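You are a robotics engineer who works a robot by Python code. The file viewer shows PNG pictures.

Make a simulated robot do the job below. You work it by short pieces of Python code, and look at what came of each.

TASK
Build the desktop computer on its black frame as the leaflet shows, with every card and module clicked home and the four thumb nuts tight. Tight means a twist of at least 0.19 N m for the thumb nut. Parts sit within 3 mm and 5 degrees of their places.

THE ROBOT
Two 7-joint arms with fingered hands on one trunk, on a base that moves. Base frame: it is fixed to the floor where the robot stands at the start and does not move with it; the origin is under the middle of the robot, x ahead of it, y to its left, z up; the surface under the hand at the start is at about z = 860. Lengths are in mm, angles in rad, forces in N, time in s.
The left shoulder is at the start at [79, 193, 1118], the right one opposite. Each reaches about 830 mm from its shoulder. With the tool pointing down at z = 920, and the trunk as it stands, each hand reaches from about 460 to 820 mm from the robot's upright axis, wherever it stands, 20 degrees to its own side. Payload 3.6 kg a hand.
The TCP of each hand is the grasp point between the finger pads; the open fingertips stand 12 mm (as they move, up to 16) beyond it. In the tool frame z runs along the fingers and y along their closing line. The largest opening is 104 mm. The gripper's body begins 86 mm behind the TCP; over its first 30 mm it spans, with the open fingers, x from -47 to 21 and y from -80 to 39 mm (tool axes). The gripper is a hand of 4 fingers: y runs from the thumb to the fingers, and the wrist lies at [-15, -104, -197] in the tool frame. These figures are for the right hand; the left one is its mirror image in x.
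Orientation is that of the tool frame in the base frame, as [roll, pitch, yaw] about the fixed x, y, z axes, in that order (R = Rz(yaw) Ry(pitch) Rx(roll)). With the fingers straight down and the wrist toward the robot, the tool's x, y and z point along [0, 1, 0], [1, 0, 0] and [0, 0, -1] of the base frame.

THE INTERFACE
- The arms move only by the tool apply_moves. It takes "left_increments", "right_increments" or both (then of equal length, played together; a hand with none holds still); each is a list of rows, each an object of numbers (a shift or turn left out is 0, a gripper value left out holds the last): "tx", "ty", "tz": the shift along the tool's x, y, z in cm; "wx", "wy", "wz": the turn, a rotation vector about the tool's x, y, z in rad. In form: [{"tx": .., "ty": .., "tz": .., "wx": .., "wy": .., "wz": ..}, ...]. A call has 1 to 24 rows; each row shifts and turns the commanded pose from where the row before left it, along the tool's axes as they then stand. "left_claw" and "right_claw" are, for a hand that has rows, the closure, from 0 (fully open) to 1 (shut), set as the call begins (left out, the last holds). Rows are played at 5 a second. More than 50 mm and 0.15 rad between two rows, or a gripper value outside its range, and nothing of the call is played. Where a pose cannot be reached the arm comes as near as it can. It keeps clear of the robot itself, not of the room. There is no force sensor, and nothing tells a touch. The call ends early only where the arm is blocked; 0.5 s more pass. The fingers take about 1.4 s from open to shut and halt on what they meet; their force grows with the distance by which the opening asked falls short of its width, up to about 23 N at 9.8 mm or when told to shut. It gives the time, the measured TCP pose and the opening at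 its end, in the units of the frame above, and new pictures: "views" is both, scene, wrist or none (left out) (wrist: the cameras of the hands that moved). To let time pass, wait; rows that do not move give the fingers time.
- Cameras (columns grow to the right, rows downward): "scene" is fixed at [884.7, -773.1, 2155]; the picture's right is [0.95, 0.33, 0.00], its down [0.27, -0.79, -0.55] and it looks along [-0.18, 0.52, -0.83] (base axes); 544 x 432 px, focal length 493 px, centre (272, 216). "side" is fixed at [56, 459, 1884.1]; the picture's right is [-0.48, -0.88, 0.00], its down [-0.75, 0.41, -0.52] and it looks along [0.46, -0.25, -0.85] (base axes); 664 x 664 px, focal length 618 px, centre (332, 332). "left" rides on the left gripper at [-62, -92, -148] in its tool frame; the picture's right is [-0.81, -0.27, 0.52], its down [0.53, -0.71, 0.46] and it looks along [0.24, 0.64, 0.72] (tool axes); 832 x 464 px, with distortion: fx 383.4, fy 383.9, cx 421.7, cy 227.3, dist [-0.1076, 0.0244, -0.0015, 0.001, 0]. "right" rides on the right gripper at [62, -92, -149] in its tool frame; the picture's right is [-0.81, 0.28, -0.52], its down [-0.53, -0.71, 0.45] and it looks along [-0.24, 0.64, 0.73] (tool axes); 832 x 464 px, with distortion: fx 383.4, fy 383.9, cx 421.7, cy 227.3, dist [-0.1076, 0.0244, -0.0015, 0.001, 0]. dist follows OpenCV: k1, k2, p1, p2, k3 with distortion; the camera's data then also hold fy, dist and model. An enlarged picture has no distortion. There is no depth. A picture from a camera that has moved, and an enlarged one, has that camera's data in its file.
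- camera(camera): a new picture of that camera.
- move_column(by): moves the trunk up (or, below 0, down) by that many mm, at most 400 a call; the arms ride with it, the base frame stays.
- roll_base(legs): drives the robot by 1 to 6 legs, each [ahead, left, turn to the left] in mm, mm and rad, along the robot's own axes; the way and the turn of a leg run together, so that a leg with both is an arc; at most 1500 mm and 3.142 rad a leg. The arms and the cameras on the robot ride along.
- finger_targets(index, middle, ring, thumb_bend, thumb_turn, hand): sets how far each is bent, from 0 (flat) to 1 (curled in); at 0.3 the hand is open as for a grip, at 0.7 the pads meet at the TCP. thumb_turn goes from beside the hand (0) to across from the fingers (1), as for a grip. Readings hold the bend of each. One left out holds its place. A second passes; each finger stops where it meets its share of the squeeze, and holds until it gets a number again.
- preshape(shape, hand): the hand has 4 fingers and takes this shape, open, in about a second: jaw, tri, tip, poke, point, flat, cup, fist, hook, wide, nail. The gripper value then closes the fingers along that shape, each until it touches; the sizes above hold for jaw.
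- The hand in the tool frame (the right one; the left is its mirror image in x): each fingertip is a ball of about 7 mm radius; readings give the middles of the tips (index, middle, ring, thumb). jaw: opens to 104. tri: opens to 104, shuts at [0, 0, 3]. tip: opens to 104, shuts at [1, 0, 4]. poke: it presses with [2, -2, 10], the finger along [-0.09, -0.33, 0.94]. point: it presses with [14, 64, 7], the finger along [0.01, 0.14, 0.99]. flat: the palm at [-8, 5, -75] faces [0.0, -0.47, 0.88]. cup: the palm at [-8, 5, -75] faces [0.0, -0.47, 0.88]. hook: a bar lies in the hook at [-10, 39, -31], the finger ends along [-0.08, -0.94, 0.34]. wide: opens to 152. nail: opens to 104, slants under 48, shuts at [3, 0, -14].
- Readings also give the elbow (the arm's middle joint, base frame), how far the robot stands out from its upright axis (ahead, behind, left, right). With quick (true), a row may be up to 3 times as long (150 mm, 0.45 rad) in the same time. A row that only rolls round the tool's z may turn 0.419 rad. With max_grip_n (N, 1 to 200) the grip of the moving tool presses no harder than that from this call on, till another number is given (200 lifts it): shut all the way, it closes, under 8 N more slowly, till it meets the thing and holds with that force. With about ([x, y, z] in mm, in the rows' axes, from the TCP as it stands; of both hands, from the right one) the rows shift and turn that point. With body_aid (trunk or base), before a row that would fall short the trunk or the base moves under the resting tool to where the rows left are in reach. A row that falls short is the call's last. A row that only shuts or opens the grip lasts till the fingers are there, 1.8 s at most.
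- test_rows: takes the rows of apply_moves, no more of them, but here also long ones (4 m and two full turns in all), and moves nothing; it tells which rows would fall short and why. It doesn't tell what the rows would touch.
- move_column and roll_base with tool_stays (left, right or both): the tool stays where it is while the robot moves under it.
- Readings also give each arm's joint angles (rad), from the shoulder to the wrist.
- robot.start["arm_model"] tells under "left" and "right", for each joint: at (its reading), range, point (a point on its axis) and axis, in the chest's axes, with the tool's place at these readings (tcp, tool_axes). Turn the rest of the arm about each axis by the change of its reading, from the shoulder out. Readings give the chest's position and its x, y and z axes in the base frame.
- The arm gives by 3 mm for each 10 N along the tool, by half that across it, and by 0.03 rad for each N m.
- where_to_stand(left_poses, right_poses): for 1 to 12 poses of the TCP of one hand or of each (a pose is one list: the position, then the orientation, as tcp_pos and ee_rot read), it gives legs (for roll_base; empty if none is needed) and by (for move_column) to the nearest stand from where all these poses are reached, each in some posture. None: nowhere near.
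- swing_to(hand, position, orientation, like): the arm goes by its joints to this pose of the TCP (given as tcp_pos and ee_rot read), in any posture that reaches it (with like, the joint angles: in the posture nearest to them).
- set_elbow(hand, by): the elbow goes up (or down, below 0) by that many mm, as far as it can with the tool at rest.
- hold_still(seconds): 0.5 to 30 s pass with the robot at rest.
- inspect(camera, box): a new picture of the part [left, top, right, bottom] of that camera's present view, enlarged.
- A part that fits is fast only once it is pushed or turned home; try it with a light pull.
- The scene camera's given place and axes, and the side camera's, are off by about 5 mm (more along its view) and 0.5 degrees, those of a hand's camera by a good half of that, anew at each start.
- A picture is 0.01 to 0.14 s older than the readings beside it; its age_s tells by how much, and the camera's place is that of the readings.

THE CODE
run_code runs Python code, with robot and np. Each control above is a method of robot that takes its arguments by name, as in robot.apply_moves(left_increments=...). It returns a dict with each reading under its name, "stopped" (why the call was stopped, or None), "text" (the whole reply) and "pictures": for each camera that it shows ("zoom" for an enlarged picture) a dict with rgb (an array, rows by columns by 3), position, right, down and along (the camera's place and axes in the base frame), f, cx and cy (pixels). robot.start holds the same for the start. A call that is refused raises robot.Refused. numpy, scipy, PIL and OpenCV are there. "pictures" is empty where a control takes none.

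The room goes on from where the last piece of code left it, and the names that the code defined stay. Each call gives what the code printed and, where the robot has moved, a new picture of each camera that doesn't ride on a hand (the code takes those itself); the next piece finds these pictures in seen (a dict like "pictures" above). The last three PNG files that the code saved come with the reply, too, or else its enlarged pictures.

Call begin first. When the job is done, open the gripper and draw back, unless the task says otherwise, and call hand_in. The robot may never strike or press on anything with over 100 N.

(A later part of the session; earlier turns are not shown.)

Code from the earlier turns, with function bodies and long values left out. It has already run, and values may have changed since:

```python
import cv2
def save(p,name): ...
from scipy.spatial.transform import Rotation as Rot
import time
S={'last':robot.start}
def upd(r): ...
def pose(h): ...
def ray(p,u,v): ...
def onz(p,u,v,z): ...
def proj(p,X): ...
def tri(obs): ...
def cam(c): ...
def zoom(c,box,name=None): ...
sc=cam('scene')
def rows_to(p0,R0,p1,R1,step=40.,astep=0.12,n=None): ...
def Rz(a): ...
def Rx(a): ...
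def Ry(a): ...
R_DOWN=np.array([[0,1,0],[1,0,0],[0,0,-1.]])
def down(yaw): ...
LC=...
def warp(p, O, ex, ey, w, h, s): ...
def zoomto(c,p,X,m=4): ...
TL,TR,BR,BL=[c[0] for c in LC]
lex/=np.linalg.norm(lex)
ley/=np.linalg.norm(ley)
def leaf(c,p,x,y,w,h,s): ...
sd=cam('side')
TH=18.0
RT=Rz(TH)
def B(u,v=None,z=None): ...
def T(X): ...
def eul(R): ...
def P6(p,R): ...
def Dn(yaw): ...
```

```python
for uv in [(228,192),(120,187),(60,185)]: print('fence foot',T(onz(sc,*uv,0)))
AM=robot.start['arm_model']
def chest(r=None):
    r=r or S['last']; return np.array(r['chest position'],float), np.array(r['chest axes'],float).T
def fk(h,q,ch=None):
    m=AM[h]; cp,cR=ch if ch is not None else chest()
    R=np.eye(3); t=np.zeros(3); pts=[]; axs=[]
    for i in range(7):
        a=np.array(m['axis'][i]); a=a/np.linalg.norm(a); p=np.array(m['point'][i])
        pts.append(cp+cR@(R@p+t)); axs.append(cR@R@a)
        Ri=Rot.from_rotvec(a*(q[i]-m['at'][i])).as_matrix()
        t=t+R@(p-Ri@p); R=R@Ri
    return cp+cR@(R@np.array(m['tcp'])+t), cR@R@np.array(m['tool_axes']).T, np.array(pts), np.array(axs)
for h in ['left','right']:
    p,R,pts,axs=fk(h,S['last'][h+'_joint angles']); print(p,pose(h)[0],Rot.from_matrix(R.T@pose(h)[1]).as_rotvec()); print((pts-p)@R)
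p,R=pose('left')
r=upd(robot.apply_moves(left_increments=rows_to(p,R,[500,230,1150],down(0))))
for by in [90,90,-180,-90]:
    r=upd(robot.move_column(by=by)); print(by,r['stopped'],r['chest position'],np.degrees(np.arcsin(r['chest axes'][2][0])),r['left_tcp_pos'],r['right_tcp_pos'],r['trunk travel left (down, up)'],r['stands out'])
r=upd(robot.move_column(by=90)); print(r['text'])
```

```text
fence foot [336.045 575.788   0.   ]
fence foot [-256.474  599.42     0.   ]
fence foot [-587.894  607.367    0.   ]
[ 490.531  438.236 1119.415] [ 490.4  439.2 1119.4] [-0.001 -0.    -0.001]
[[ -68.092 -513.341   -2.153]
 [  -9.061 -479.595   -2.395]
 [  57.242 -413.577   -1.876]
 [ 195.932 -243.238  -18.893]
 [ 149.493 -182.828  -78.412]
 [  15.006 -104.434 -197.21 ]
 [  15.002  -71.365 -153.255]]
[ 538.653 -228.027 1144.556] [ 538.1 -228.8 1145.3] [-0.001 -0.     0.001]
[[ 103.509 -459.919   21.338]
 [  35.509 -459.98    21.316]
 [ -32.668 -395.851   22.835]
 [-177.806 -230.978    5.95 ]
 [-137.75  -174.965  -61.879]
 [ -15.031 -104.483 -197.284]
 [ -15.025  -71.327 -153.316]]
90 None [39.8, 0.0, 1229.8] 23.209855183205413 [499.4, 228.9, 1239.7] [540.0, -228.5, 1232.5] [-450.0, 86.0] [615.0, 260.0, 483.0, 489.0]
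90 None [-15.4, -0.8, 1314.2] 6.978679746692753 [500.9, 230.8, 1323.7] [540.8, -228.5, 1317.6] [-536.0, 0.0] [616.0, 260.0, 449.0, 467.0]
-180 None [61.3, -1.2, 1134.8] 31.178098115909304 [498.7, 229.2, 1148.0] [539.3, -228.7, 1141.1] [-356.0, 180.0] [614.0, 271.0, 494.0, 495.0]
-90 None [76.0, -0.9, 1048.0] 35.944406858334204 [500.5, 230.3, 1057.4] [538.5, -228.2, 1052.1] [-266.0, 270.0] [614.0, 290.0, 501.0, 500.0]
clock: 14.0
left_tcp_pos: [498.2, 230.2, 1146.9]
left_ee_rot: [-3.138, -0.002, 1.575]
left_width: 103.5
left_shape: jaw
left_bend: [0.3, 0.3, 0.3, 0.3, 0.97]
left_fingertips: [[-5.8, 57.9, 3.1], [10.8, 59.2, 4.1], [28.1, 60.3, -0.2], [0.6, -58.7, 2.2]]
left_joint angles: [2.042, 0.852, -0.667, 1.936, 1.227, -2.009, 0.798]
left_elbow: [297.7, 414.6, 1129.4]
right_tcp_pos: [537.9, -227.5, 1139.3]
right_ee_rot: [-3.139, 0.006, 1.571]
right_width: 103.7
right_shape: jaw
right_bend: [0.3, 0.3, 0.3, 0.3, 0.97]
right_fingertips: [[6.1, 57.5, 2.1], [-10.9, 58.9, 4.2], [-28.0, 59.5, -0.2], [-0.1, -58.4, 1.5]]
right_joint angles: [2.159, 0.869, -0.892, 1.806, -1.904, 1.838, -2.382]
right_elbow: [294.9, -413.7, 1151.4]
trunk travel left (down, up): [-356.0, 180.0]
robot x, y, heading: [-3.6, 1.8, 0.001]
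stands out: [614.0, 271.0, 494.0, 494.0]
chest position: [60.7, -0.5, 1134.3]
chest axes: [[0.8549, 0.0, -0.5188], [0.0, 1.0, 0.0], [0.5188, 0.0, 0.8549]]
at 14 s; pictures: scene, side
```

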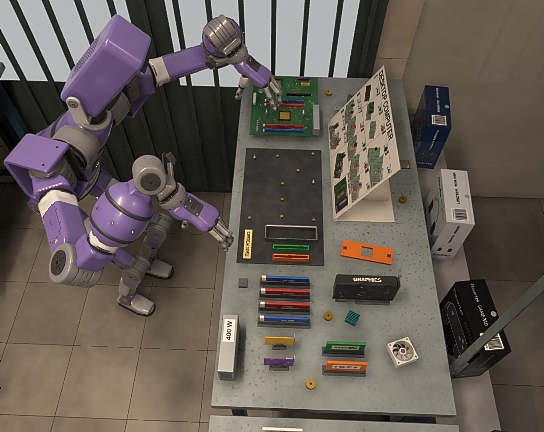

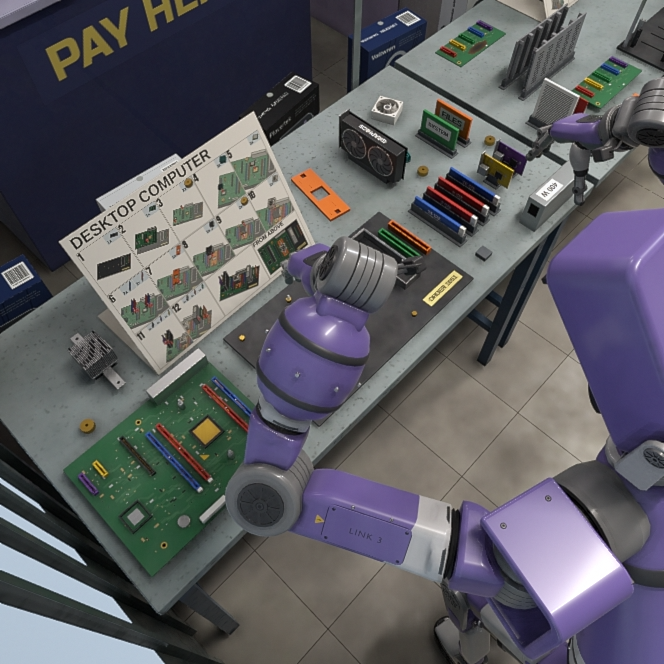

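```python
def base():
    x,y,h=S['last']['robot x, y, heading']; return np.array([x,y,0.]),h
def baseT():
    p,h=base(); return T(p)[:2],np.degrees(h)-TH
def drive(u,v,hd=0,**kw):
    # straight shift, then turn
    p,h=base(); d=Rz(-np.degrees(h))@(B(u,v,0)-p); dh=np.radians(TH+hd)-h
    legs=[]
    if np.linalg.norm(d)>2: legs.append([float(d[0]),float(d[1]),0.])
    if abs(dh)>0.005: legs.append([0.,0.,float(dh)])
    r=upd(robot.roll_base(legs=legs,**kw)); print('base',baseT(),r['stopped']); return r
def tp(h):
    p,R=pose(h); return T(p),RT.T@R
def st(h):
    p,R=tp(h); e=Rot.from_matrix(R@R_DOWN.T).as_euler('xyz',degrees=True); r=S['last']
    print(h,'uvz',p.round(1),'rpy',e.round(1),'w',r[h+'_width'],'q',np.round(r[h+'_joint angles'],2),'elb',T(r[h+'_elbow']).round(0))
r=drive(0,0,0)
st('left');st('right')
```

```text
base (array([ 3.272, -1.904]), np.float64(0.33464944418634346)) None
left uvz [ 501.5  229.4 1146.1] rpy [ 0.1 -0.1  0.6] w 103.5 q [ 2.04  0.85 -0.67  1.93  1.23 -2.01  0.8 ] elb [ 301.  415. 1132.]
right uvz [ 542.5 -227.1 1141.2] rpy [-0.3 -0.   0.5] w 103.7 q [ 2.16  0.87 -0.89  1.81 -1.91  1.84 -2.38] elb [ 302. -419. 1151.]
at 16 s; pictures: scene, side
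```

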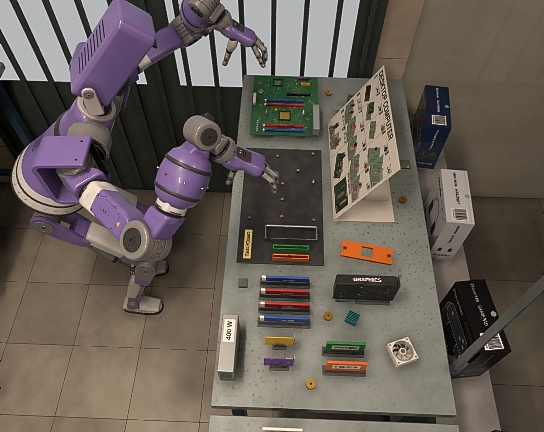

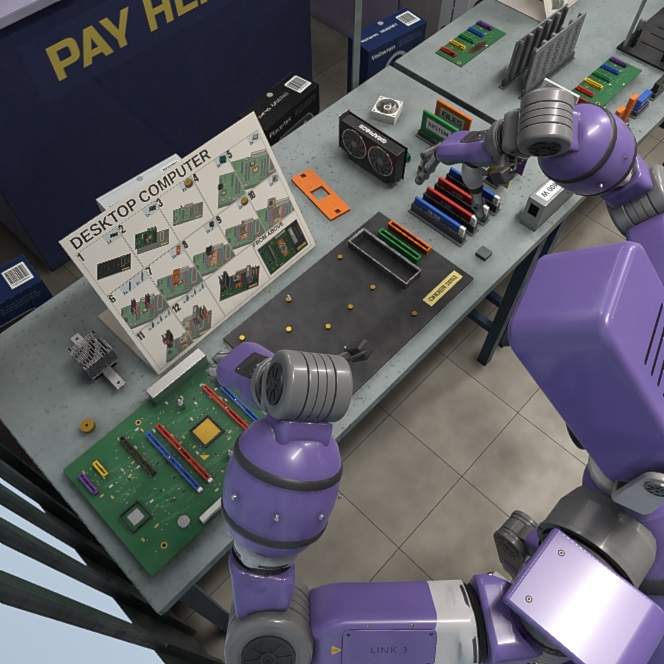

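```python
def TD(yaw=0,rx=0,ry=0):
    # tool orientation in table frame: down with yaw, then tilts about table u (rx) and v (ry) axes
    return Ry(ry)@Rx(rx)@down(yaw)
def play(h,rows,**kw):
    r=None
    for i in range(0,len(rows),24):
        r=upd(robot.apply_moves(**{h+'_increments':rows[i:i+24]},**kw))
        if r['stopped']: print('STOPPED',r['stopped']); break
    return r
def reach(h,rows):
    t=robot.test_rows(**{h+'_increments':rows[:24]})['text']
    return t.startswith('every row is in reach'),t
def go(h,p=None,R=None,step=40.,astep=0.12,check=True,fix=0,**kw):
    p0,R0=tp(h)
    p=p0 if p is None else np.array(p,float); R=R0 if R is None else R
    rows=rows_to(p0,R0,p,R,step,astep)
    if check:
        ok,t=reach(h,rows_to(p0,R0,p,R,n=min(24,len(rows))))
        if not ok:
            raise RuntimeError('unreachable: '+t)
    r=play(h,rows,**kw)
    if r['stopped']: raise RuntimeError('stopped: '+str(r['stopped']))
    for k in range(fix):
        p0,R0=tp(h)
        if np.linalg.norm(p-p0)<0.35 and Rot.from_matrix(R0.T@R).magnitude()<0.003: break
        r=play(h,rows_to(p0,R0,p,R,step,astep))
    return r
def snap(h):
    r=upd(robot.hold_still(seconds=0.5))
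    p=cam(h); p['tcp']=pose(h); p['hand']=h; return p
VL=[]
for p,R in [((500,230,1040),TD(0)),((480,300,1020),TD(15)),((520,300,1020),TD(40)),((560,230,1020),TD(55,0,10)),((520,150,1020),TD(25,0,20)),((480,200,1000),TD(0,15,0)),((480,260,1020),TD(-25,0,0)),((520,300,1020),TD(-35,0,15)),((520,250,1000),TD(10,-20,10)),((500,120,1000),TD(10,0,0))]:
    try:
        go('left',p,R); VL.append(snap('left')); st('left')
    except RuntimeError as e: print(p,str(e)[:300])
def sheet(V,n=3,s=0.5):
    ims=[cv2.resize(v['rgb'] if isinstance(v,dict) else v,None,fx=s,fy=s,interpolation=cv2.INTER_AREA) for v in V]
    while len(ims)%n: ims.append(ims[0]*0)
    return np.vstack([np.hstack(ims[i:i+n]) for i in range(0,len(ims),n)])
save(sheet(VL),'a.png')
```

```text
left uvz [ 495.6  230.8 1039.4] rpy [0.3 0.1 0.1] w 103.5 q [ 1.85  1.06 -0.84  2.15  1.18 -1.7   0.9 ] elb [ 250.  452. 1097.]
left uvz [ 482.7  300.8 1019.2] rpy [-0.3  0.1 14.7] w 103.5 q [ 1.75  1.25 -0.81  2.19  1.13 -1.66  1.02] elb [ 196.  481. 1102.]
left uvz [ 519.4  300.9 1023.5] rpy [-0.3 -0.  40.2] w 103.5 q [ 1.9   1.03 -0.97  2.02  0.95 -1.96  1.39] elb [ 259.  445. 1099.]
left uvz [ 562.4  230.8 1018.6] rpy [ 8.5  5.5 55.1] w 103.5 q [ 2.25  0.68 -1.47  1.61  1.16 -2.02  1.68] elb [ 335.  362. 1171.]
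left uvz [ 520.1  146.1 1019.2] rpy [ 8.9 18.  26.7] w 103.5 q [ 2.38  0.64 -1.6   1.72  1.46 -1.78  1.42] elb [ 336.  354. 1204.]
left uvz [ 478.3  201.9 1000. ] rpy [14.8  0.1 -0.1] w 103.5 q [ 2.38  0.98 -1.62  2.28  1.11 -1.63  1.17] elb [ 267.  434. 1178.]
left uvz [ 480.4  259.5 1018.9] rpy [ -0.1   0.1 -24.9] w 103.5 q [ 2.32  1.36 -1.5   2.1   1.54 -1.18  0.35] elb [ 170.  490. 1149.]
left uvz [ 521.9  299.3 1019.3] rpy [ -8.6  11.9 -36.1] w 103.5 q [ 2.33  1.14 -1.54  1.56  1.87 -1.39 -0.13] elb [ 228.  462. 1161.]
left uvz [ 518.7  249.7 1001.9] rpy [-18.1  13.3   9.6] w 103.5 q [ 2.36  1.22 -1.62  1.9   1.55 -1.24  1.01] elb [ 209.  475. 1159.]
left uvz [ 500.3  121.  1000. ] rpy [ 0.   0.  10.3] w 103.5 q [ 2.46  0.79 -1.71  2.18  1.19 -1.51  1.57] elb [ 305.  390. 1202.]
at 34 s; pictures: scene, side, a.png
```

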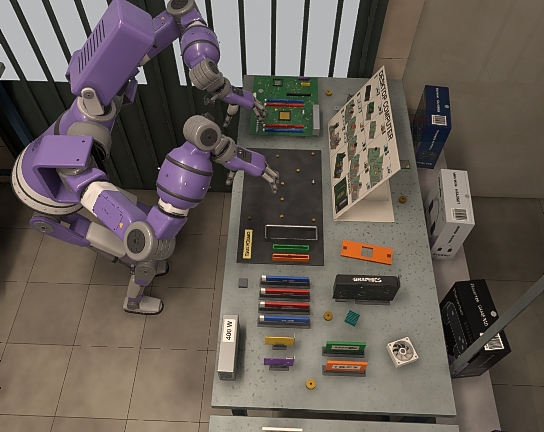

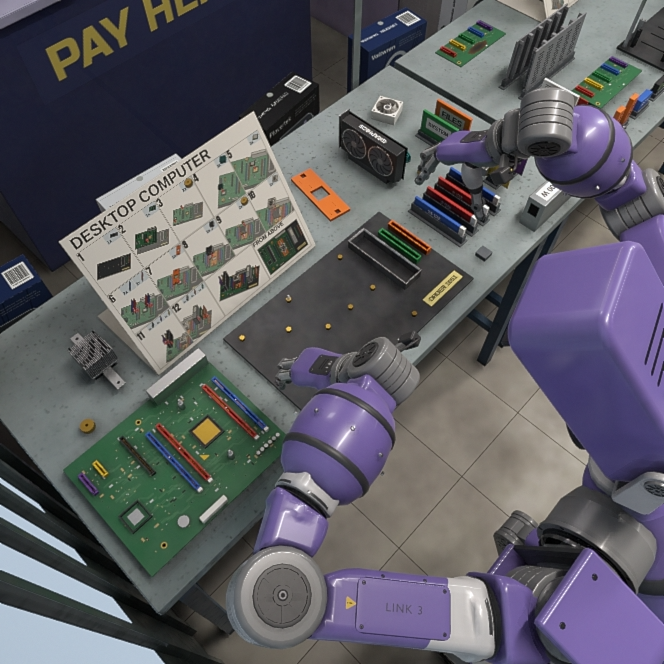

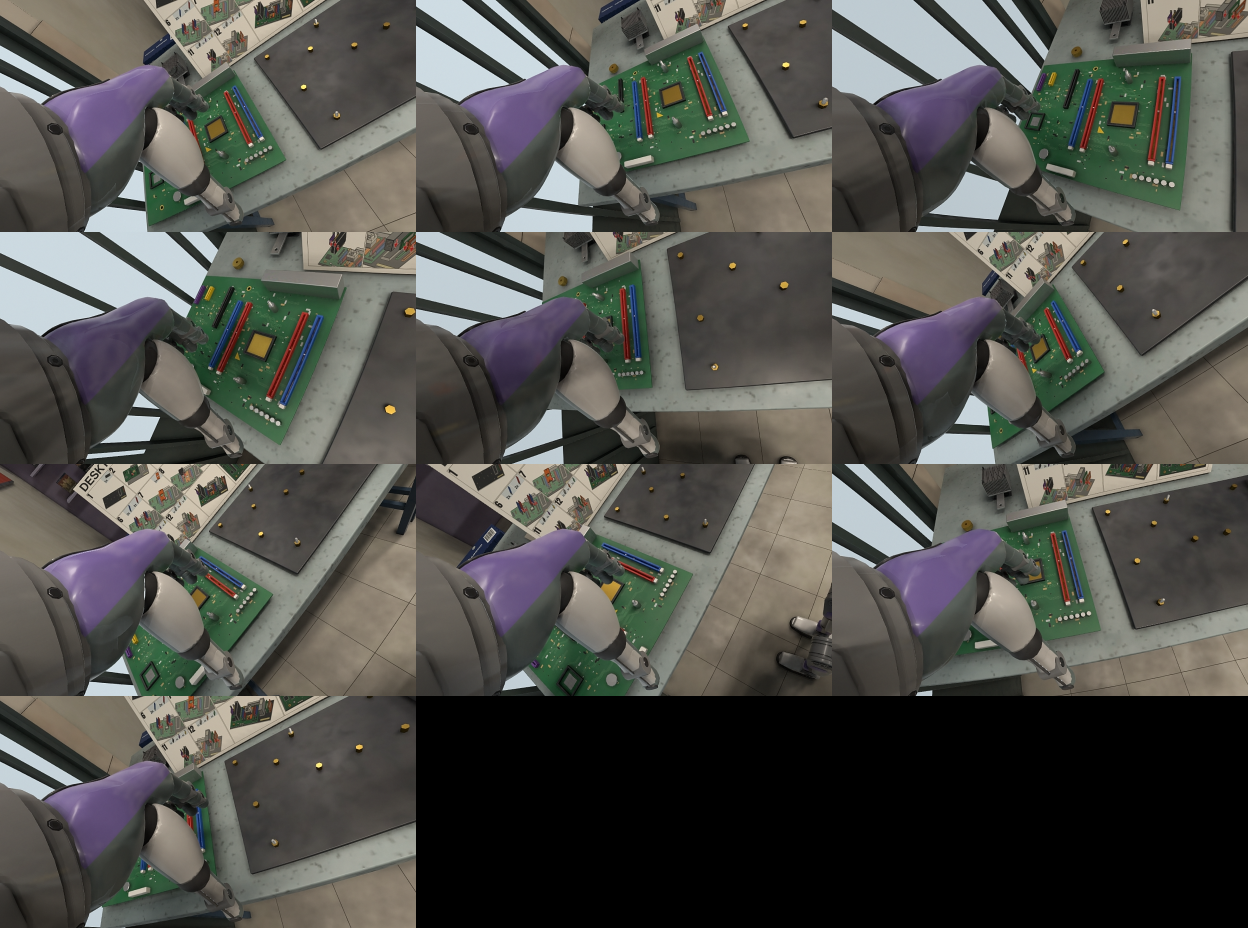

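```python
go('left',(480,230,1100),TD(0)); st('left')
VR=[]
for p,R in [((500,-200,1060),TD(0)),((500,-120,1020),TD(-10)),((520,-150,1030),TD(-35)),((560,-80,1020),TD(-45,0,10)),((520,-60,1020),TD(-20,0,20)),((480,-100,1000),TD(0,-15,0)),((500,-130,1020),TD(25,0,0)),((520,-180,1030),TD(35,0,15)),((520,-200,1020),TD(-10,20,10)),((500,-280,1050),TD(-10,0,0)),((500,-340,1050),TD(-30,0,0))]:
    try:
        go('right',p,R); VR.append(snap('right')); st('right')
    except RuntimeError as e: print(p,str(e)[:300])
save(sheet(VR),'a.png')
```

```text
left uvz [ 481.8  228.3 1098.8] rpy [-0.2  0.1  0.2] w 103.5 q [ 2.63  1.14 -1.56  2.11  1.47 -1.5   0.96] elb [ 214.  462. 1204.]
right uvz [ 501.1 -198.6 1060.7] rpy [ 0.1 -0.1 -0.1] w 103.7 q [ 1.92  0.96 -0.88  2.14 -1.98  1.77 -2.15] elb [ 278. -437. 1114.]
right uvz [ 497.9 -119.5 1019.9] rpy [ -0.2  -0.1 -10.1] w 103.7 q [ 2.14  0.75 -1.26  2.17 -2.04  1.81 -1.69] elb [ 329. -388. 1140.]
right uvz [ 520.2 -152.  1028.5] rpy [ -0.1   0.1 -34.8] w 103.7 q [ 2.4   0.71 -1.55  2.01 -1.92  1.85 -1.33] elb [ 331. -377. 1194.]
right uvz [ 561.7  -79.2 1020.4] rpy [ -6.9   7.4 -45.6] w 103.7 q [ 2.52  0.32 -1.81  1.5  -1.63  1.78 -1.3 ] elb [ 367. -267. 1238.]
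right uvz [ 519.4  -61.3 1021. ] rpy [ -7.6  18.6 -21.4] w 103.7 q [ 2.5   0.43 -1.7   1.64 -1.55  1.68 -1.65] elb [ 359. -297. 1231.]
right uvz [ 481.1 -101.4  997.7] rpy [-14.6   0.3   0.3] w 103.7 q [ 2.55  0.61 -1.8   2.18 -1.92  1.59 -1.67] elb [ 329. -351. 1238.]
right uvz [ 498.2 -128.5 1022.5] rpy [-0.6 -0.3 25. ] w 103.7 q [ 2.49  0.98 -1.69  2.14 -1.75  1.15 -2.34] elb [ 268. -438. 1196.]
right uvz [ 518.3 -180.4 1029.3] rpy [ 8.8 12.  35.8] w 103.7 q [ 2.45  0.96 -1.66  1.73 -1.29  1.27 -2.92] elb [ 277. -432. 1188.]
right uvz [ 523.  -198.4 1019.2] rpy [17.8 13.3 -9.7] w 103.7 q [ 2.53  1.09 -1.77  1.94 -1.57  1.22 -1.96] elb [ 240. -456. 1188.]
right uvz [ 498.7 -279.  1050. ] rpy [  0.1   0.3 -10. ] w 103.7 q [ 2.65  1.24 -1.75  2.12 -1.81  1.44 -2.08] elb [ 196. -481. 1186.]
right uvz [ 498.7 -342.4 1048.5] rpy [  0.2   0.1 -30. ] w 103.7 q [ 2.64  1.29 -1.76  2.07 -1.91  1.6  -1.89] elb [ 185. -490. 1180.]
at 54 s; pictures: scene, side, a.png
```

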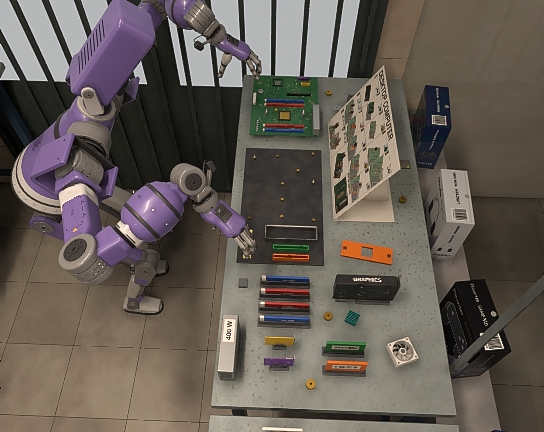

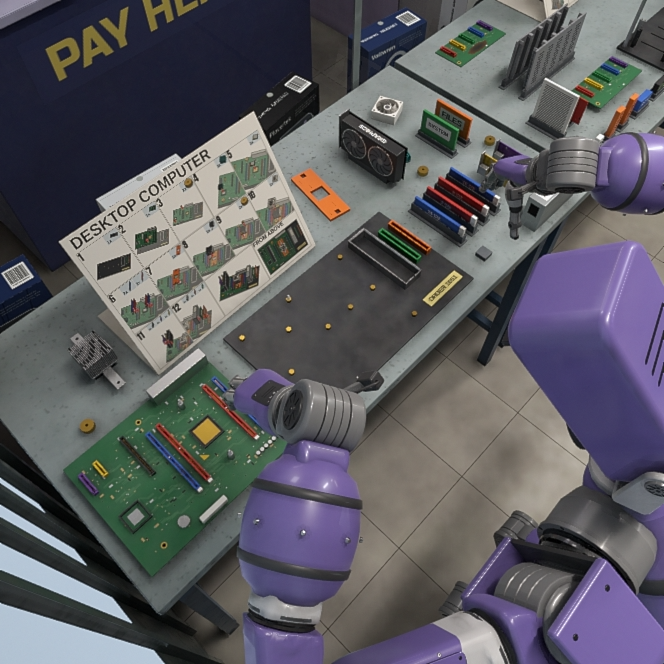

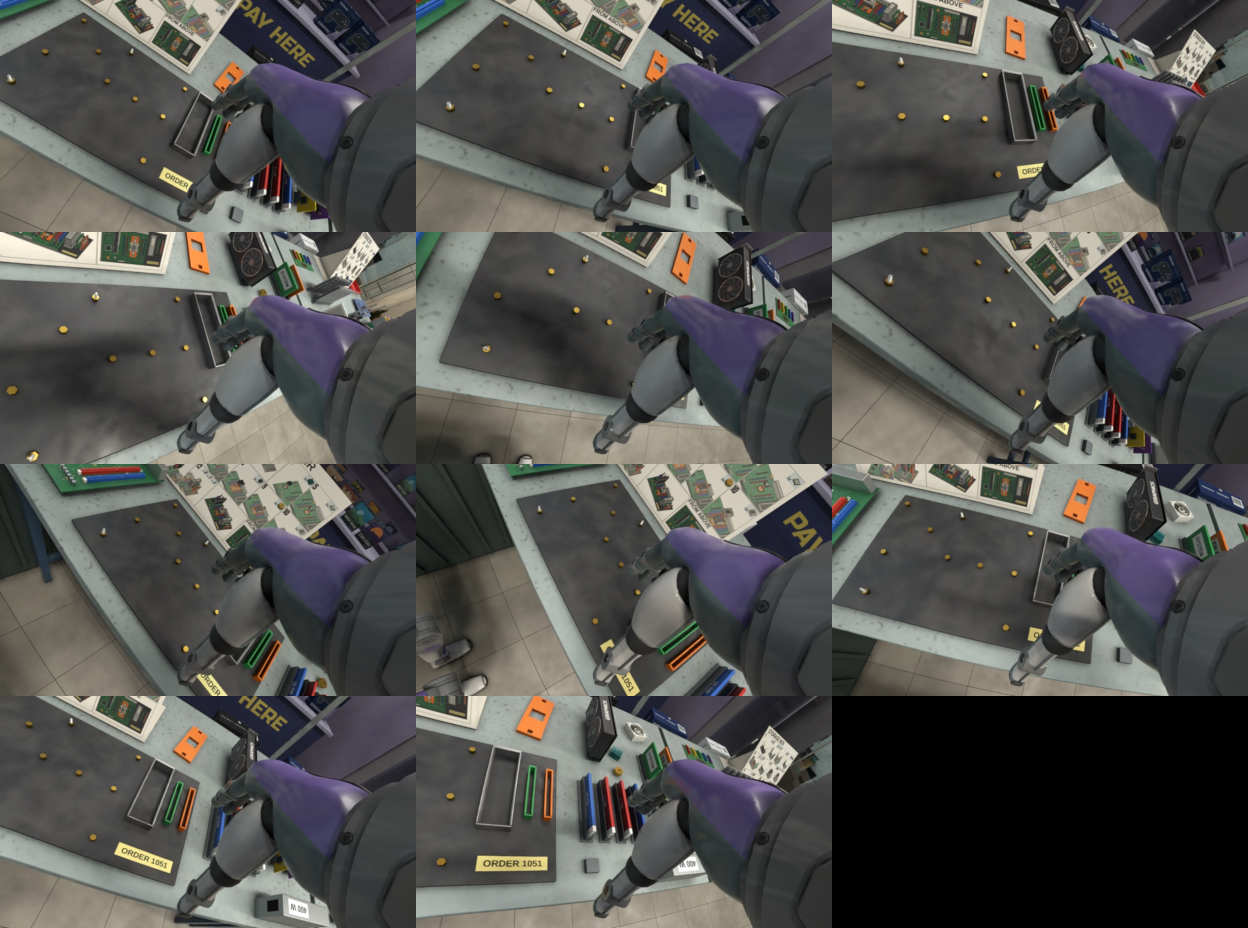

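```python
from scipy.optimize import least_squares
from scipy.sparse import lil_matrix
import pickle
def handmask(h):
    m=np.ones((464,832),np.uint8)
    poly=np.array([(0,160),(85,190),(130,165),(290,118),(345,130),(395,170),(428,205),(405,250),(420,320),(478,380),(500,430),(490,464),(420,464),(350,400),(275,345),(200,425),(175,464),(0,464)])
    if h=='right': poly=poly*[-1,1]+[843,0]
    cv2.fillPoly(m,[poly.astype(np.int32)],0); return m
HM={h:handmask(h) for h in ['left','right']}
FX=[]
for c,boxes in dict(side=[[55,345,285,585],[55,110,320,380],[220,200,480,430]],scene=[[235,65,345,152],[230,140,400,275]]).items():
    for b in boxes:
        z=zoom(c,b); z['cam']=c; FX.append(z)
for v in VL+VR: v['cam']=v['hand']
ALL=VL+VR+FX
pickle.dump(ALL,open('calib_views.pkl','wb'))
eu,ev,ez=RT.T
planes=[(B(745,520,863),-ev,-eu,320,260,2.0),(TL,lex,ley,417,290,2.0),(B(790,200,860),-ev,-eu,600,345,1.5),(B(745,140,864),-ev,-eu,470,262,1.5)]
def ortho(p,pl):
    O,ex,ey,w,h,s=pl
    g=cv2.cvtColor(warp(p,O,ex,ey,w,h,s),cv2.COLOR_RGB2GRAY).astype(np.float32)
    q=dict(p); mm=HM[p['cam']] if p['cam'] in HM else np.ones(p['rgb'].shape[:2],np.uint8)
    q['rgb']=mm*255; m=warp(q,O,ex,ey,w,h,s)>250
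    return g,m
def subpix(c,x,y):
    def f(a,b,d): 
        k=a-2*b+d; return 0 if k==0 else 0.5*(a-d)/k
    return x+f(c[y,x-1],c[y,x],c[y,x+1]), y+f(c[y-1,x],c[y,x],c[y+1,x])
def tracks_for(views,pl,nmax=60,hw=14,sr=22,thr=0.85,region=None):
    O,ex,ey,w,h,s=pl; G=[ortho(v,pl) for v in views]; out=[]; taken=np.ones(G[0][0].shape,np.uint8)
    if region is not None: taken&=region
    for i,(g,m) in enumerate(G):
        if views[i]['cam'] not in HM: continue
        me=cv2.erode(m.astype(np.uint8),np.ones((2*hw+5,2*hw+5),np.uint8),borderValue=0)&taken
        pts=cv2.goodFeaturesToTrack(cv2.GaussianBlur(g,(0,0),1.5),nmax,0.03,18,mask=me,blockSize=9)
        if pts is None: continue
        for x,y in pts[:,0].astype(int):
            t=cv2.GaussianBlur(g,(0,0),1.0)[y-hw:y+hw+1,x-hw:x+hw+1]; ob=[]
            for j,(g2,m2) in enumerate(G):
                if j==i: xx,yy=x,y
                else:
                    x0,y0=max(0,x-hw-sr),max(0,y-hw-sr)
                    win=g2[y0:y+hw+sr+1,x0:x+hw+sr+1]
                    if not m2[y,x]: continue
                    c=cv2.matchTemplate(cv2.GaussianBlur(win,(0,0),1.0),t,cv2.TM_CCOEFF_NORMED); _,mx,_,(a,b)=cv2.minMaxLoc(c)
                    if mx<thr or a in(0,c.shape[1]-1) or b in(0,c.shape[0]-1): continue
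                    if not m2[y0+b:y0+b+2*hw+1,x0+a:x0+a+2*hw+1].all(): continue
                    a,b=subpix(c,a,b); xx,yy=x0+a+hw,y0+b+hw
                ob.append((j,*proj(views[j],O+ex*(xx+.5)/s+ey*(yy+.5)/s)))
            if len(ob)>=4:
                out.append((O+ex*(x+.5)/s+ey*(y+.5)/s,ob)); cv2.circle(taken,(int(x),int(y)),18,0,-1)
    return out
TRK=[]
for k,pl in enumerate(planes):
    t=tracks_for(ALL,pl,nmax=25); print(k,len(t),sum(len(o) for _,o in t)); TRK+= [(k,)+x for x in t]
print(np.bincount([o[0] for _,_,ob in TRK for o in ob],minlength=len(ALL)))
save(np.zeros((8,8,3),np.uint8),'a.png')
```

```text
0 70 433
1 247 1946
2 149 1506
3 50 423
[266 145 138 108 122 174 237 220 212 222 208 187 126  83 103 157 234 223 197 108  66  31 259 188  96 198]
at 54 s; pictures: a.png
```

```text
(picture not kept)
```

```python
def corr(p,c,c2=None):
    M=np.stack([p['right'],p['down'],p['along']],1)
    U,_,Vt=np.linalg.svd(M); M=U@Vt
    q=dict(p); c=np.array(c) if c2 is None else np.array(c)+c2
    q['position']=p['position']+M@c[:3]; M=M@Rot.from_rotvec(c[3:]*1e-3).as_matrix()
    q['right'],q['down'],q['along']=M.T; return q
CN=['left','right','side','scene']
def BA(views,trk,sp=0.5,sr=1.5,verbose=True,iters=3):
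    keep=[list(ob) for _,_,ob in trk]
    nV=len(views); nP=len(trk)
    x=np.concatenate([np.zeros(24+6*nV),np.array([t[1] for t in trk]).ravel()])
    for it in range(iters):
        byv=[[] for _ in views]
        for i,ob in enumerate(keep):
            for j,u,v in ob: byv[j].append((i,u,v))
        byv=[np.array(b).reshape(-1,3) for b in byv]
        wv=[1/0.4 if v['cam'] in HM else 1/0.8 for v in views]
        P0=np.array([t[1] for t in trk])
        def f(x):
            X=x[24+6*nV:].reshape(-1,3); res=[]
            for j,v in enumerate(views):
                if len(byv[j])==0: continue
                k=CN.index(v['cam']); q=corr(v,x[6*k:6*k+6],x[24+6*j:30+6*j])
                res.append(((np.atleast_2d(proj(q,X[byv[j][:,0].astype(int)]))-byv[j][:,1:])*wv[j]).ravel())
            pri=np.concatenate([x[:12]/np.tile([3,3,3,6,6,6],2),x[12:24]/np.tile([6,6,10,10,10,10],2)]+[x[24+6*j:30+6*j]/(np.array([sp]*3+[sr]*3) if views[j]['cam'] in HM else 0.01) for j in range(nV)])
            return np.concatenate(res+[pri,(X-P0).ravel()/30])
        nO=sum(len(b) for b in byv)*2
        J=lil_matrix((nO+len(x),len(x)),dtype=int); r0=0
        for j,v in enumerate(views):
            k=CN.index(v['cam']); n=len(byv[j])*2
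            J[r0:r0+n,6*k:6*k+6]=1; J[r0:r0+n,24+6*j:30+6*j]=1
            for a,i in enumerate(byv[j][:,0].astype(int)): J[r0+2*a:r0+2*a+2,24+6*nV+3*i:27+6*nV+3*i]=1
            r0+=n
        for i in range(len(x)): J[nO+i,i]=1
        from scipy.optimize._numdiff import approx_derivative, group_columns
        import scipy.sparse as sps, scipy.sparse.linalg as spl
        J=J.tocsr(); grp=group_columns(J)
        for gn in range(8):
            r=f(x); Jm=approx_derivative(f,x,method='2-point',abs_step=1e-4,sparsity=(J,grp))
            w=np.ones(len(r)); e=np.repeat(np.linalg.norm(r[:nO].reshape(-1,2),axis=1),2); w[:nO]=1/(1+(e/(4 if it==0 and gn<3 else 1.5))**2) if not(it==0 and gn==0) else 1
            A=(Jm.T@sps.diags(w)@Jm).tocsc(); x=x-spl.spsolve(A,Jm.T@(w*r))
        r=f(x); e=np.linalg.norm(r[:nO].reshape(-1,2),axis=1); a=0; new=[[] for _ in keep]
        for j in range(nV):
            for i,u,v in byv[j]:
                if e[a]<3: new[int(i)].append((j,u,v))
                a+=1
        keep=[o if len(o)>=3 else [] for o in new]
        if verbose: print('med',np.median(e),'kept',sum(map(len,keep)))
    return x,keep,A
t0=time.time()
x,keep,A=BA(ALL,TRK); print(time.time()-t0)
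print(x[:24].reshape(4,6)); pv=x[24:24+6*len(ALL)].reshape(-1,6); print(pv[:21].round(2)); print(pv[:21].std(0))
import scipy.sparse.linalg as spl
E=np.zeros((A.shape[0],24)); E[:24]=np.eye(24); print(np.sqrt(np.diag(spl.splu(A).solve(E)[:24])).reshape(4,6))
XP=T(x[24+6*len(ALL):].reshape(-1,3))
for k in [0,2,3]:
    z=np.array([XP[i,2] for i,t in enumerate(TRK) if t[0]==k and len(keep[i])>=5]); print(k,np.percentile(z,[10,25,50,75,90]))
```

```text
med 0.2639254222886366 kept 3732
med 0.21407622037619192 kept 3716
med 0.21311327283547818 kept 3714
5.358073472976685
[[ 0.132 -1.393 -0.186 -2.766  1.47  -0.157]
 [-0.319  1.316 -2.649  1.894  4.096  1.702]
 [-1.907 -1.079 -1.129 -5.268 -2.029  0.104]
 [ 3.762 -2.407 -0.015 -0.384  3.848 -7.467]]
[[-0.43  0.22  0.2   0.3  -0.49  0.04]
 [-0.25 -0.02  0.56 -1.18 -0.37  0.45]
 [ 0.04  0.48  0.39 -0.85 -0.56  0.91]
 [ 0.09 -0.01 -0.28  1.    0.45 -0.78]
 [ 0.09 -0.15 -0.11  0.87 -0.24 -0.09]
 [-0.24  0.07 -0.04 -0.85  0.29  1.  ]
 [ 1.01  0.26 -0.8  -0.76 -0.23  0.62]
 [-0.13 -0.51  0.3   0.89 -0.04 -1.71]
 [-0.23 -0.49  0.08  1.14 -0.24 -0.44]
 [ 0.05  0.11 -0.31 -0.73  1.53  0.  ]
 [-0.09  0.18  0.13  0.    1.54 -0.07]
 [ 0.64 -0.04 -0.57 -0.48  0.37  1.98]
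 [-0.15  0.06  0.    0.48 -0.5  -0.65]
 [-0.52  0.48 -0.36 -0.44 -0.99  0.47]
 [ 0.11 -0.55  0.71 -0.2   0.14  0.65]
 [ 0.33 -0.86  0.05  0.91 -0.42 -0.17]
 [ 0.56  0.51 -0.41 -0.94  1.97 -0.51]
 [-0.5   0.1  -0.15 -0.76 -1.23  0.59]
 [ 0.3   0.32 -0.11  0.66 -0.25  0.08]
 [-0.62 -0.52  0.32  0.76  0.66 -0.73]
 [-0.07  0.35  0.3   0.12 -1.03 -1.53]]
[0.395 0.376 0.365 0.753 0.828 0.836]
[[0.44  0.408 0.55  0.917 0.91  0.944]
 [0.449 0.42  0.556 0.942 0.887 0.916]
 [1.238 1.346 1.272 1.148 1.109 0.897]
 [1.651 1.534 1.923 0.961 1.018 0.963]]
0 [878.202 878.25  878.306 878.724 885.557]
2 [858.754 858.926 859.175 875.397 876.126]
3 [859.501 861.782 875.478 875.891 878.399]
at 54 s; pictures: none, as the robot has not moved
```

```python
CAL={c:x[6*i:6*i+6].copy() for i,c in enumerate(CN)}
CV=[corr(v,CAL[v['cam']],pv[j]) for j,v in enumerate(ALL)]
def toT(p):
    q=dict(p)
    for k in ['position','right','down','along']: q[k]=T(p[k])
    return q
CV=[toT(v) for v in CV]
def C(c):
    p=toT(corr(cam(c),CAL[c])); p['cam']=c
    if c in HM: p['tcp']=tp(c)
    return p
def Z(c,box):
    p=toT(corr(zoom(c,box),CAL[c])); p['cam']=c
    if c in HM: p['tcp']=tp(c)
    return p
def ZT(p,X,m=4):
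    uv=np.atleast_2d(proj(p,X)); H,W=p['rgb'].shape[:2]
    return Z(p['cam'],[max(0,uv[:,0].min()-m),max(0,uv[:,1].min()-m),min(W,uv[:,0].max()+m),min(H,uv[:,1].max()+m)])
def top(p,u0,u1,v0,v1,z,s,grid=10,lab=2):
    im=warp(p,(u1,v1,z),(0,-1,0),(-1,0,0),v1-v0,u1-u0,s).copy()
    if grid:
        H,W=im.shape[:2]
        for u in np.arange(np.ceil(u0/grid)*grid,u1,grid):
            y=int(round((u1-u)*s-.5)); big=round(u/grid)%lab==0; cv2.line(im,(0,y),(10 if big else 5,y),(255,255,0),1); cv2.line(im,(W-8,y),(W,y),(255,255,0),1)
            if big: cv2.putText(im,'%g'%u,(12,y+4),0,0.4,(255,255,0),1,cv2.LINE_AA)
        for v in np.arange(np.ceil(v0/grid)*grid,v1,grid):
            xx=int(round((v1-v)*s-.5)); big=round(v/grid)%lab==0; cv2.line(im,(xx,0),(xx,10 if big else 5),(255,255,0),1); cv2.line(im,(xx,H-8),(xx,H),(255,255,0),1)
            if big: cv2.putText(im,'%g'%v,(xx-12,22),0,0.4,(255,255,0),1,cv2.LINE_AA)
    return im
save(top(CV[21],470,780,150,500,878.3,3),'a.png')
save(top(CV[2],470,780,150,500,878.3,3),'b.png')
save(top(CV[23],470,780,-350,150,875.7,2.4),'c.png')
```

```text
at 54 s; pictures: a.png, b.png, c.png
```

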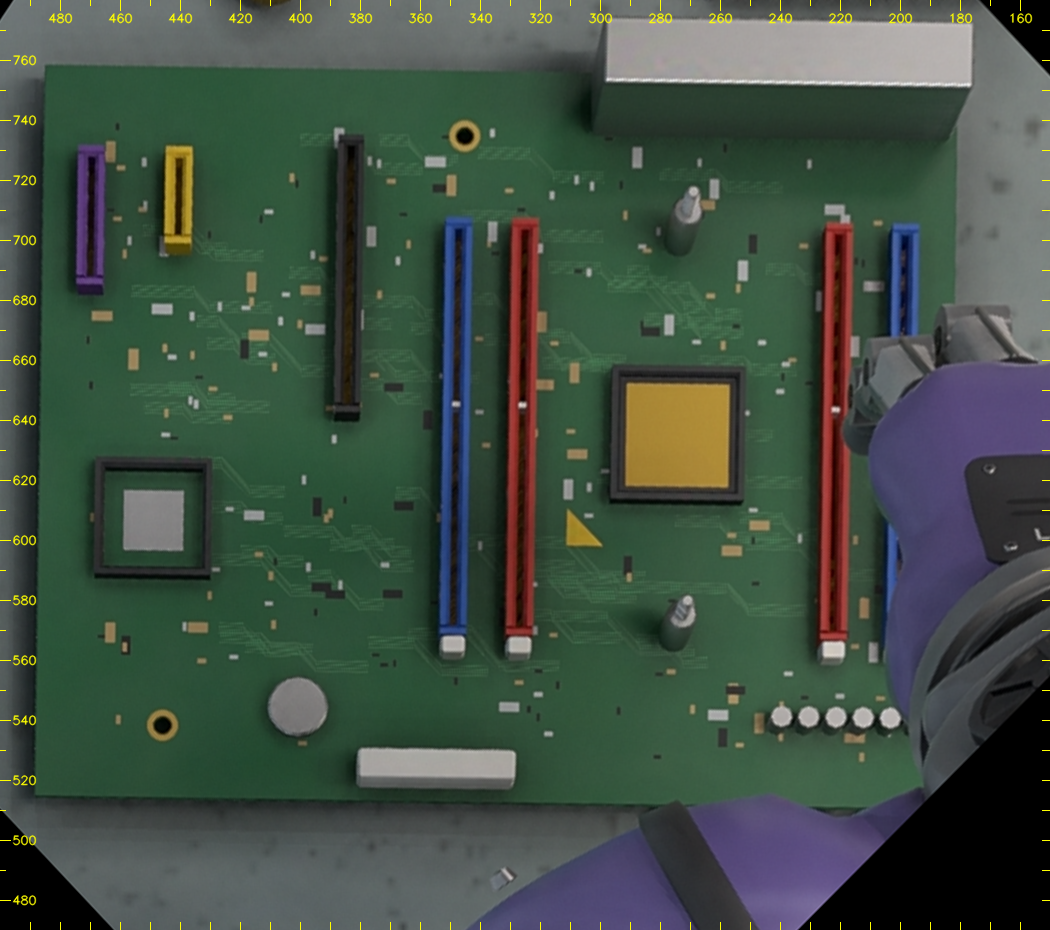

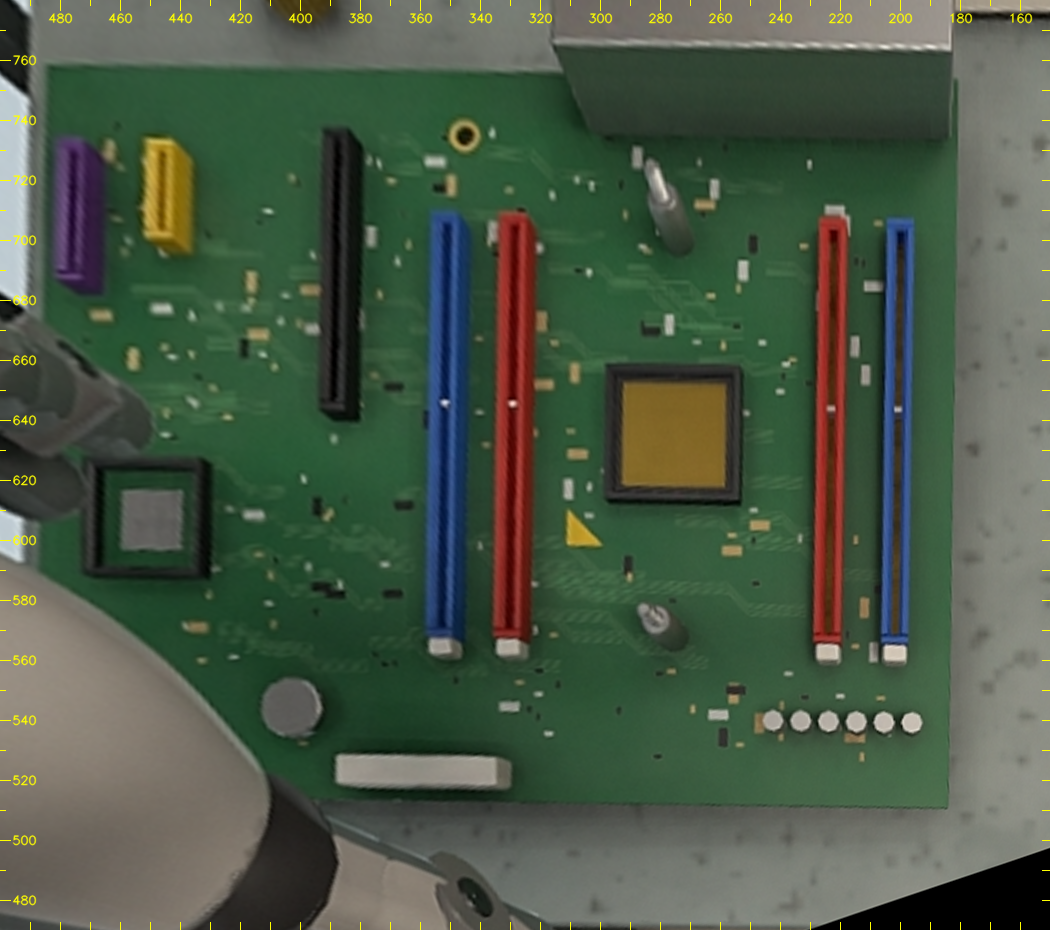

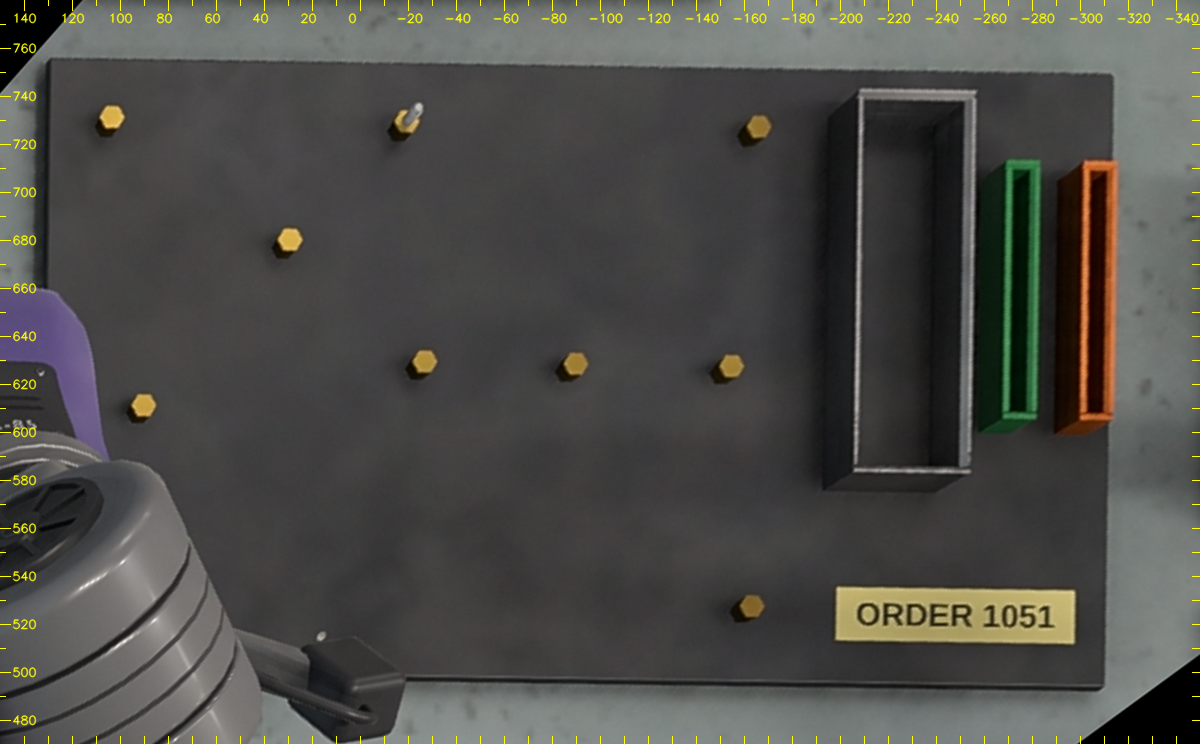

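```python
def rel(h,d=(0,0,0),rv=(0,0,0),n=1,**kw):
    # explicit increment in table axes (mm, rad) from the commanded pose
    p,R=tp(h); rows=rows_to(p,R,p+np.array(d,float),Rot.from_rotvec(rv).as_matrix()@R,n=n)
    return play(h,rows,**kw)
h='right'
p0=tp(h)[0]; c=np.zeros(3)
for d in [(0,0,0),(0,0,0),(1,0,0),(1,0,0),(1,0,0),(-1,0,0),(-1,0,0),(-1,0,0),(0,1,0),(0,1,0),(0,-1,0),(0,-1,0),(0,0,1),(0,0,1),(0,0,-1),(0,0,-1),(20,0,0),(0,0,0),(-20,0,0),(0,0,0),(0,30,0),(0,0,0),(0,-30,0),(0,0,0)]:
    r=rel(h,d); c+=d; print(d,c,(tp(h)[0]-p0-c).round(1),r['clock'],r['chest position'])
```

```text
(0, 0, 0) [0. 0. 0.] [0. 0. 0.] 54.7 [60.6, 17.0, 1135.4]
(0, 0, 0) [0. 0. 0.] [0.  0.1 0. ] 55.0 [60.6, 17.0, 1135.4]
(1, 0, 0) [1. 0. 0.] [-0.  -0.3  0.1] 55.6 [60.6, 17.0, 1135.4]
(1, 0, 0) [2. 0. 0.] [ 1.  -0.7  1.9] 56.2 [60.6, 17.0, 1135.4]
(1, 0, 0) [3. 0. 0.] [0.7 0.9 1.5] 56.7 [60.7, 17.0, 1135.4]
(-1, 0, 0) [2. 0. 0.] [1.6 1.4 1.3] 57.1 [60.6, 17.0, 1135.4]
(-1, 0, 0) [1. 0. 0.] [-0.2  2.1  2.2] 57.7 [60.6, 17.0, 1135.4]
(-1, 0, 0) [0. 0. 0.] [1.2 0.5 0.3] 58.1 [60.6, 17.0, 1135.4]
(0, 1, 0) [0. 1. 0.] [0.9 0.4 2.1] 58.5 [60.6, 17.0, 1135.4]
(0, 1, 0) [0. 2. 0.] [1.  1.9 2.6] 59.1 [60.6, 17.0, 1135.4]
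(0, -1, 0) [0. 1. 0.] [1.7 1.8 1.4] 59.5 [60.6, 17.0, 1135.4]
(0, -1, 0) [0. 0. 0.] [1.8 1.3 0.9] 60.0 [60.6, 16.9, 1135.4]
(0, 0, 1) [0. 0. 1.] [ 2.6 -1.5  3.2] 60.6 [60.6, 17.0, 1135.4]
(0, 0, 1) [0. 0. 2.] [2.  0.1 2.1] 61.0 [60.6, 17.0, 1135.4]
(0, 0, -1) [0. 0. 1.] [ 1.7 -0.6  3.7] 61.5 [60.6, 17.0, 1135.4]
(0, 0, -1) [0. 0. 0.] [ 2.2 -0.2  1.2] 62.0 [60.6, 17.0, 1135.4]
(20, 0, 0) [20.  0.  0.] [0.8 0.6 2. ] 62.7 [60.7, 17.1, 1135.4]
(0, 0, 0) [20.  0.  0.] [0.9 0.6 1.8] 63.0 [60.7, 17.1, 1135.4]
(-20, 0, 0) [0. 0. 0.] [-0.6 -1.5  2.5] 63.8 [60.9, 17.2, 1135.4]
(0, 0, 0) [0. 0. 0.] [-1.  -1.7  2.7] 64.0 [60.5, 16.9, 1135.4]
(0, 30, 0) [ 0. 30.  0.] [0.1 0.4 3.3] 64.8 [60.5, 16.5, 1135.4]
(0, 0, 0) [ 0. 30.  0.] [ 0.3 -0.1  3.9] 65.1 [60.6, 17.1, 1135.4]
(0, -30, 0) [0. 0. 0.] [ 0.2 -0.8  4.1] 65.8 [60.6, 16.7, 1135.4]
(0, 0, 0) [0. 0. 0.] [ 0.2 -0.3  4.1] 66.1 [60.6, 16.8, 1135.4]
at 66 s; pictures: scene, side
```

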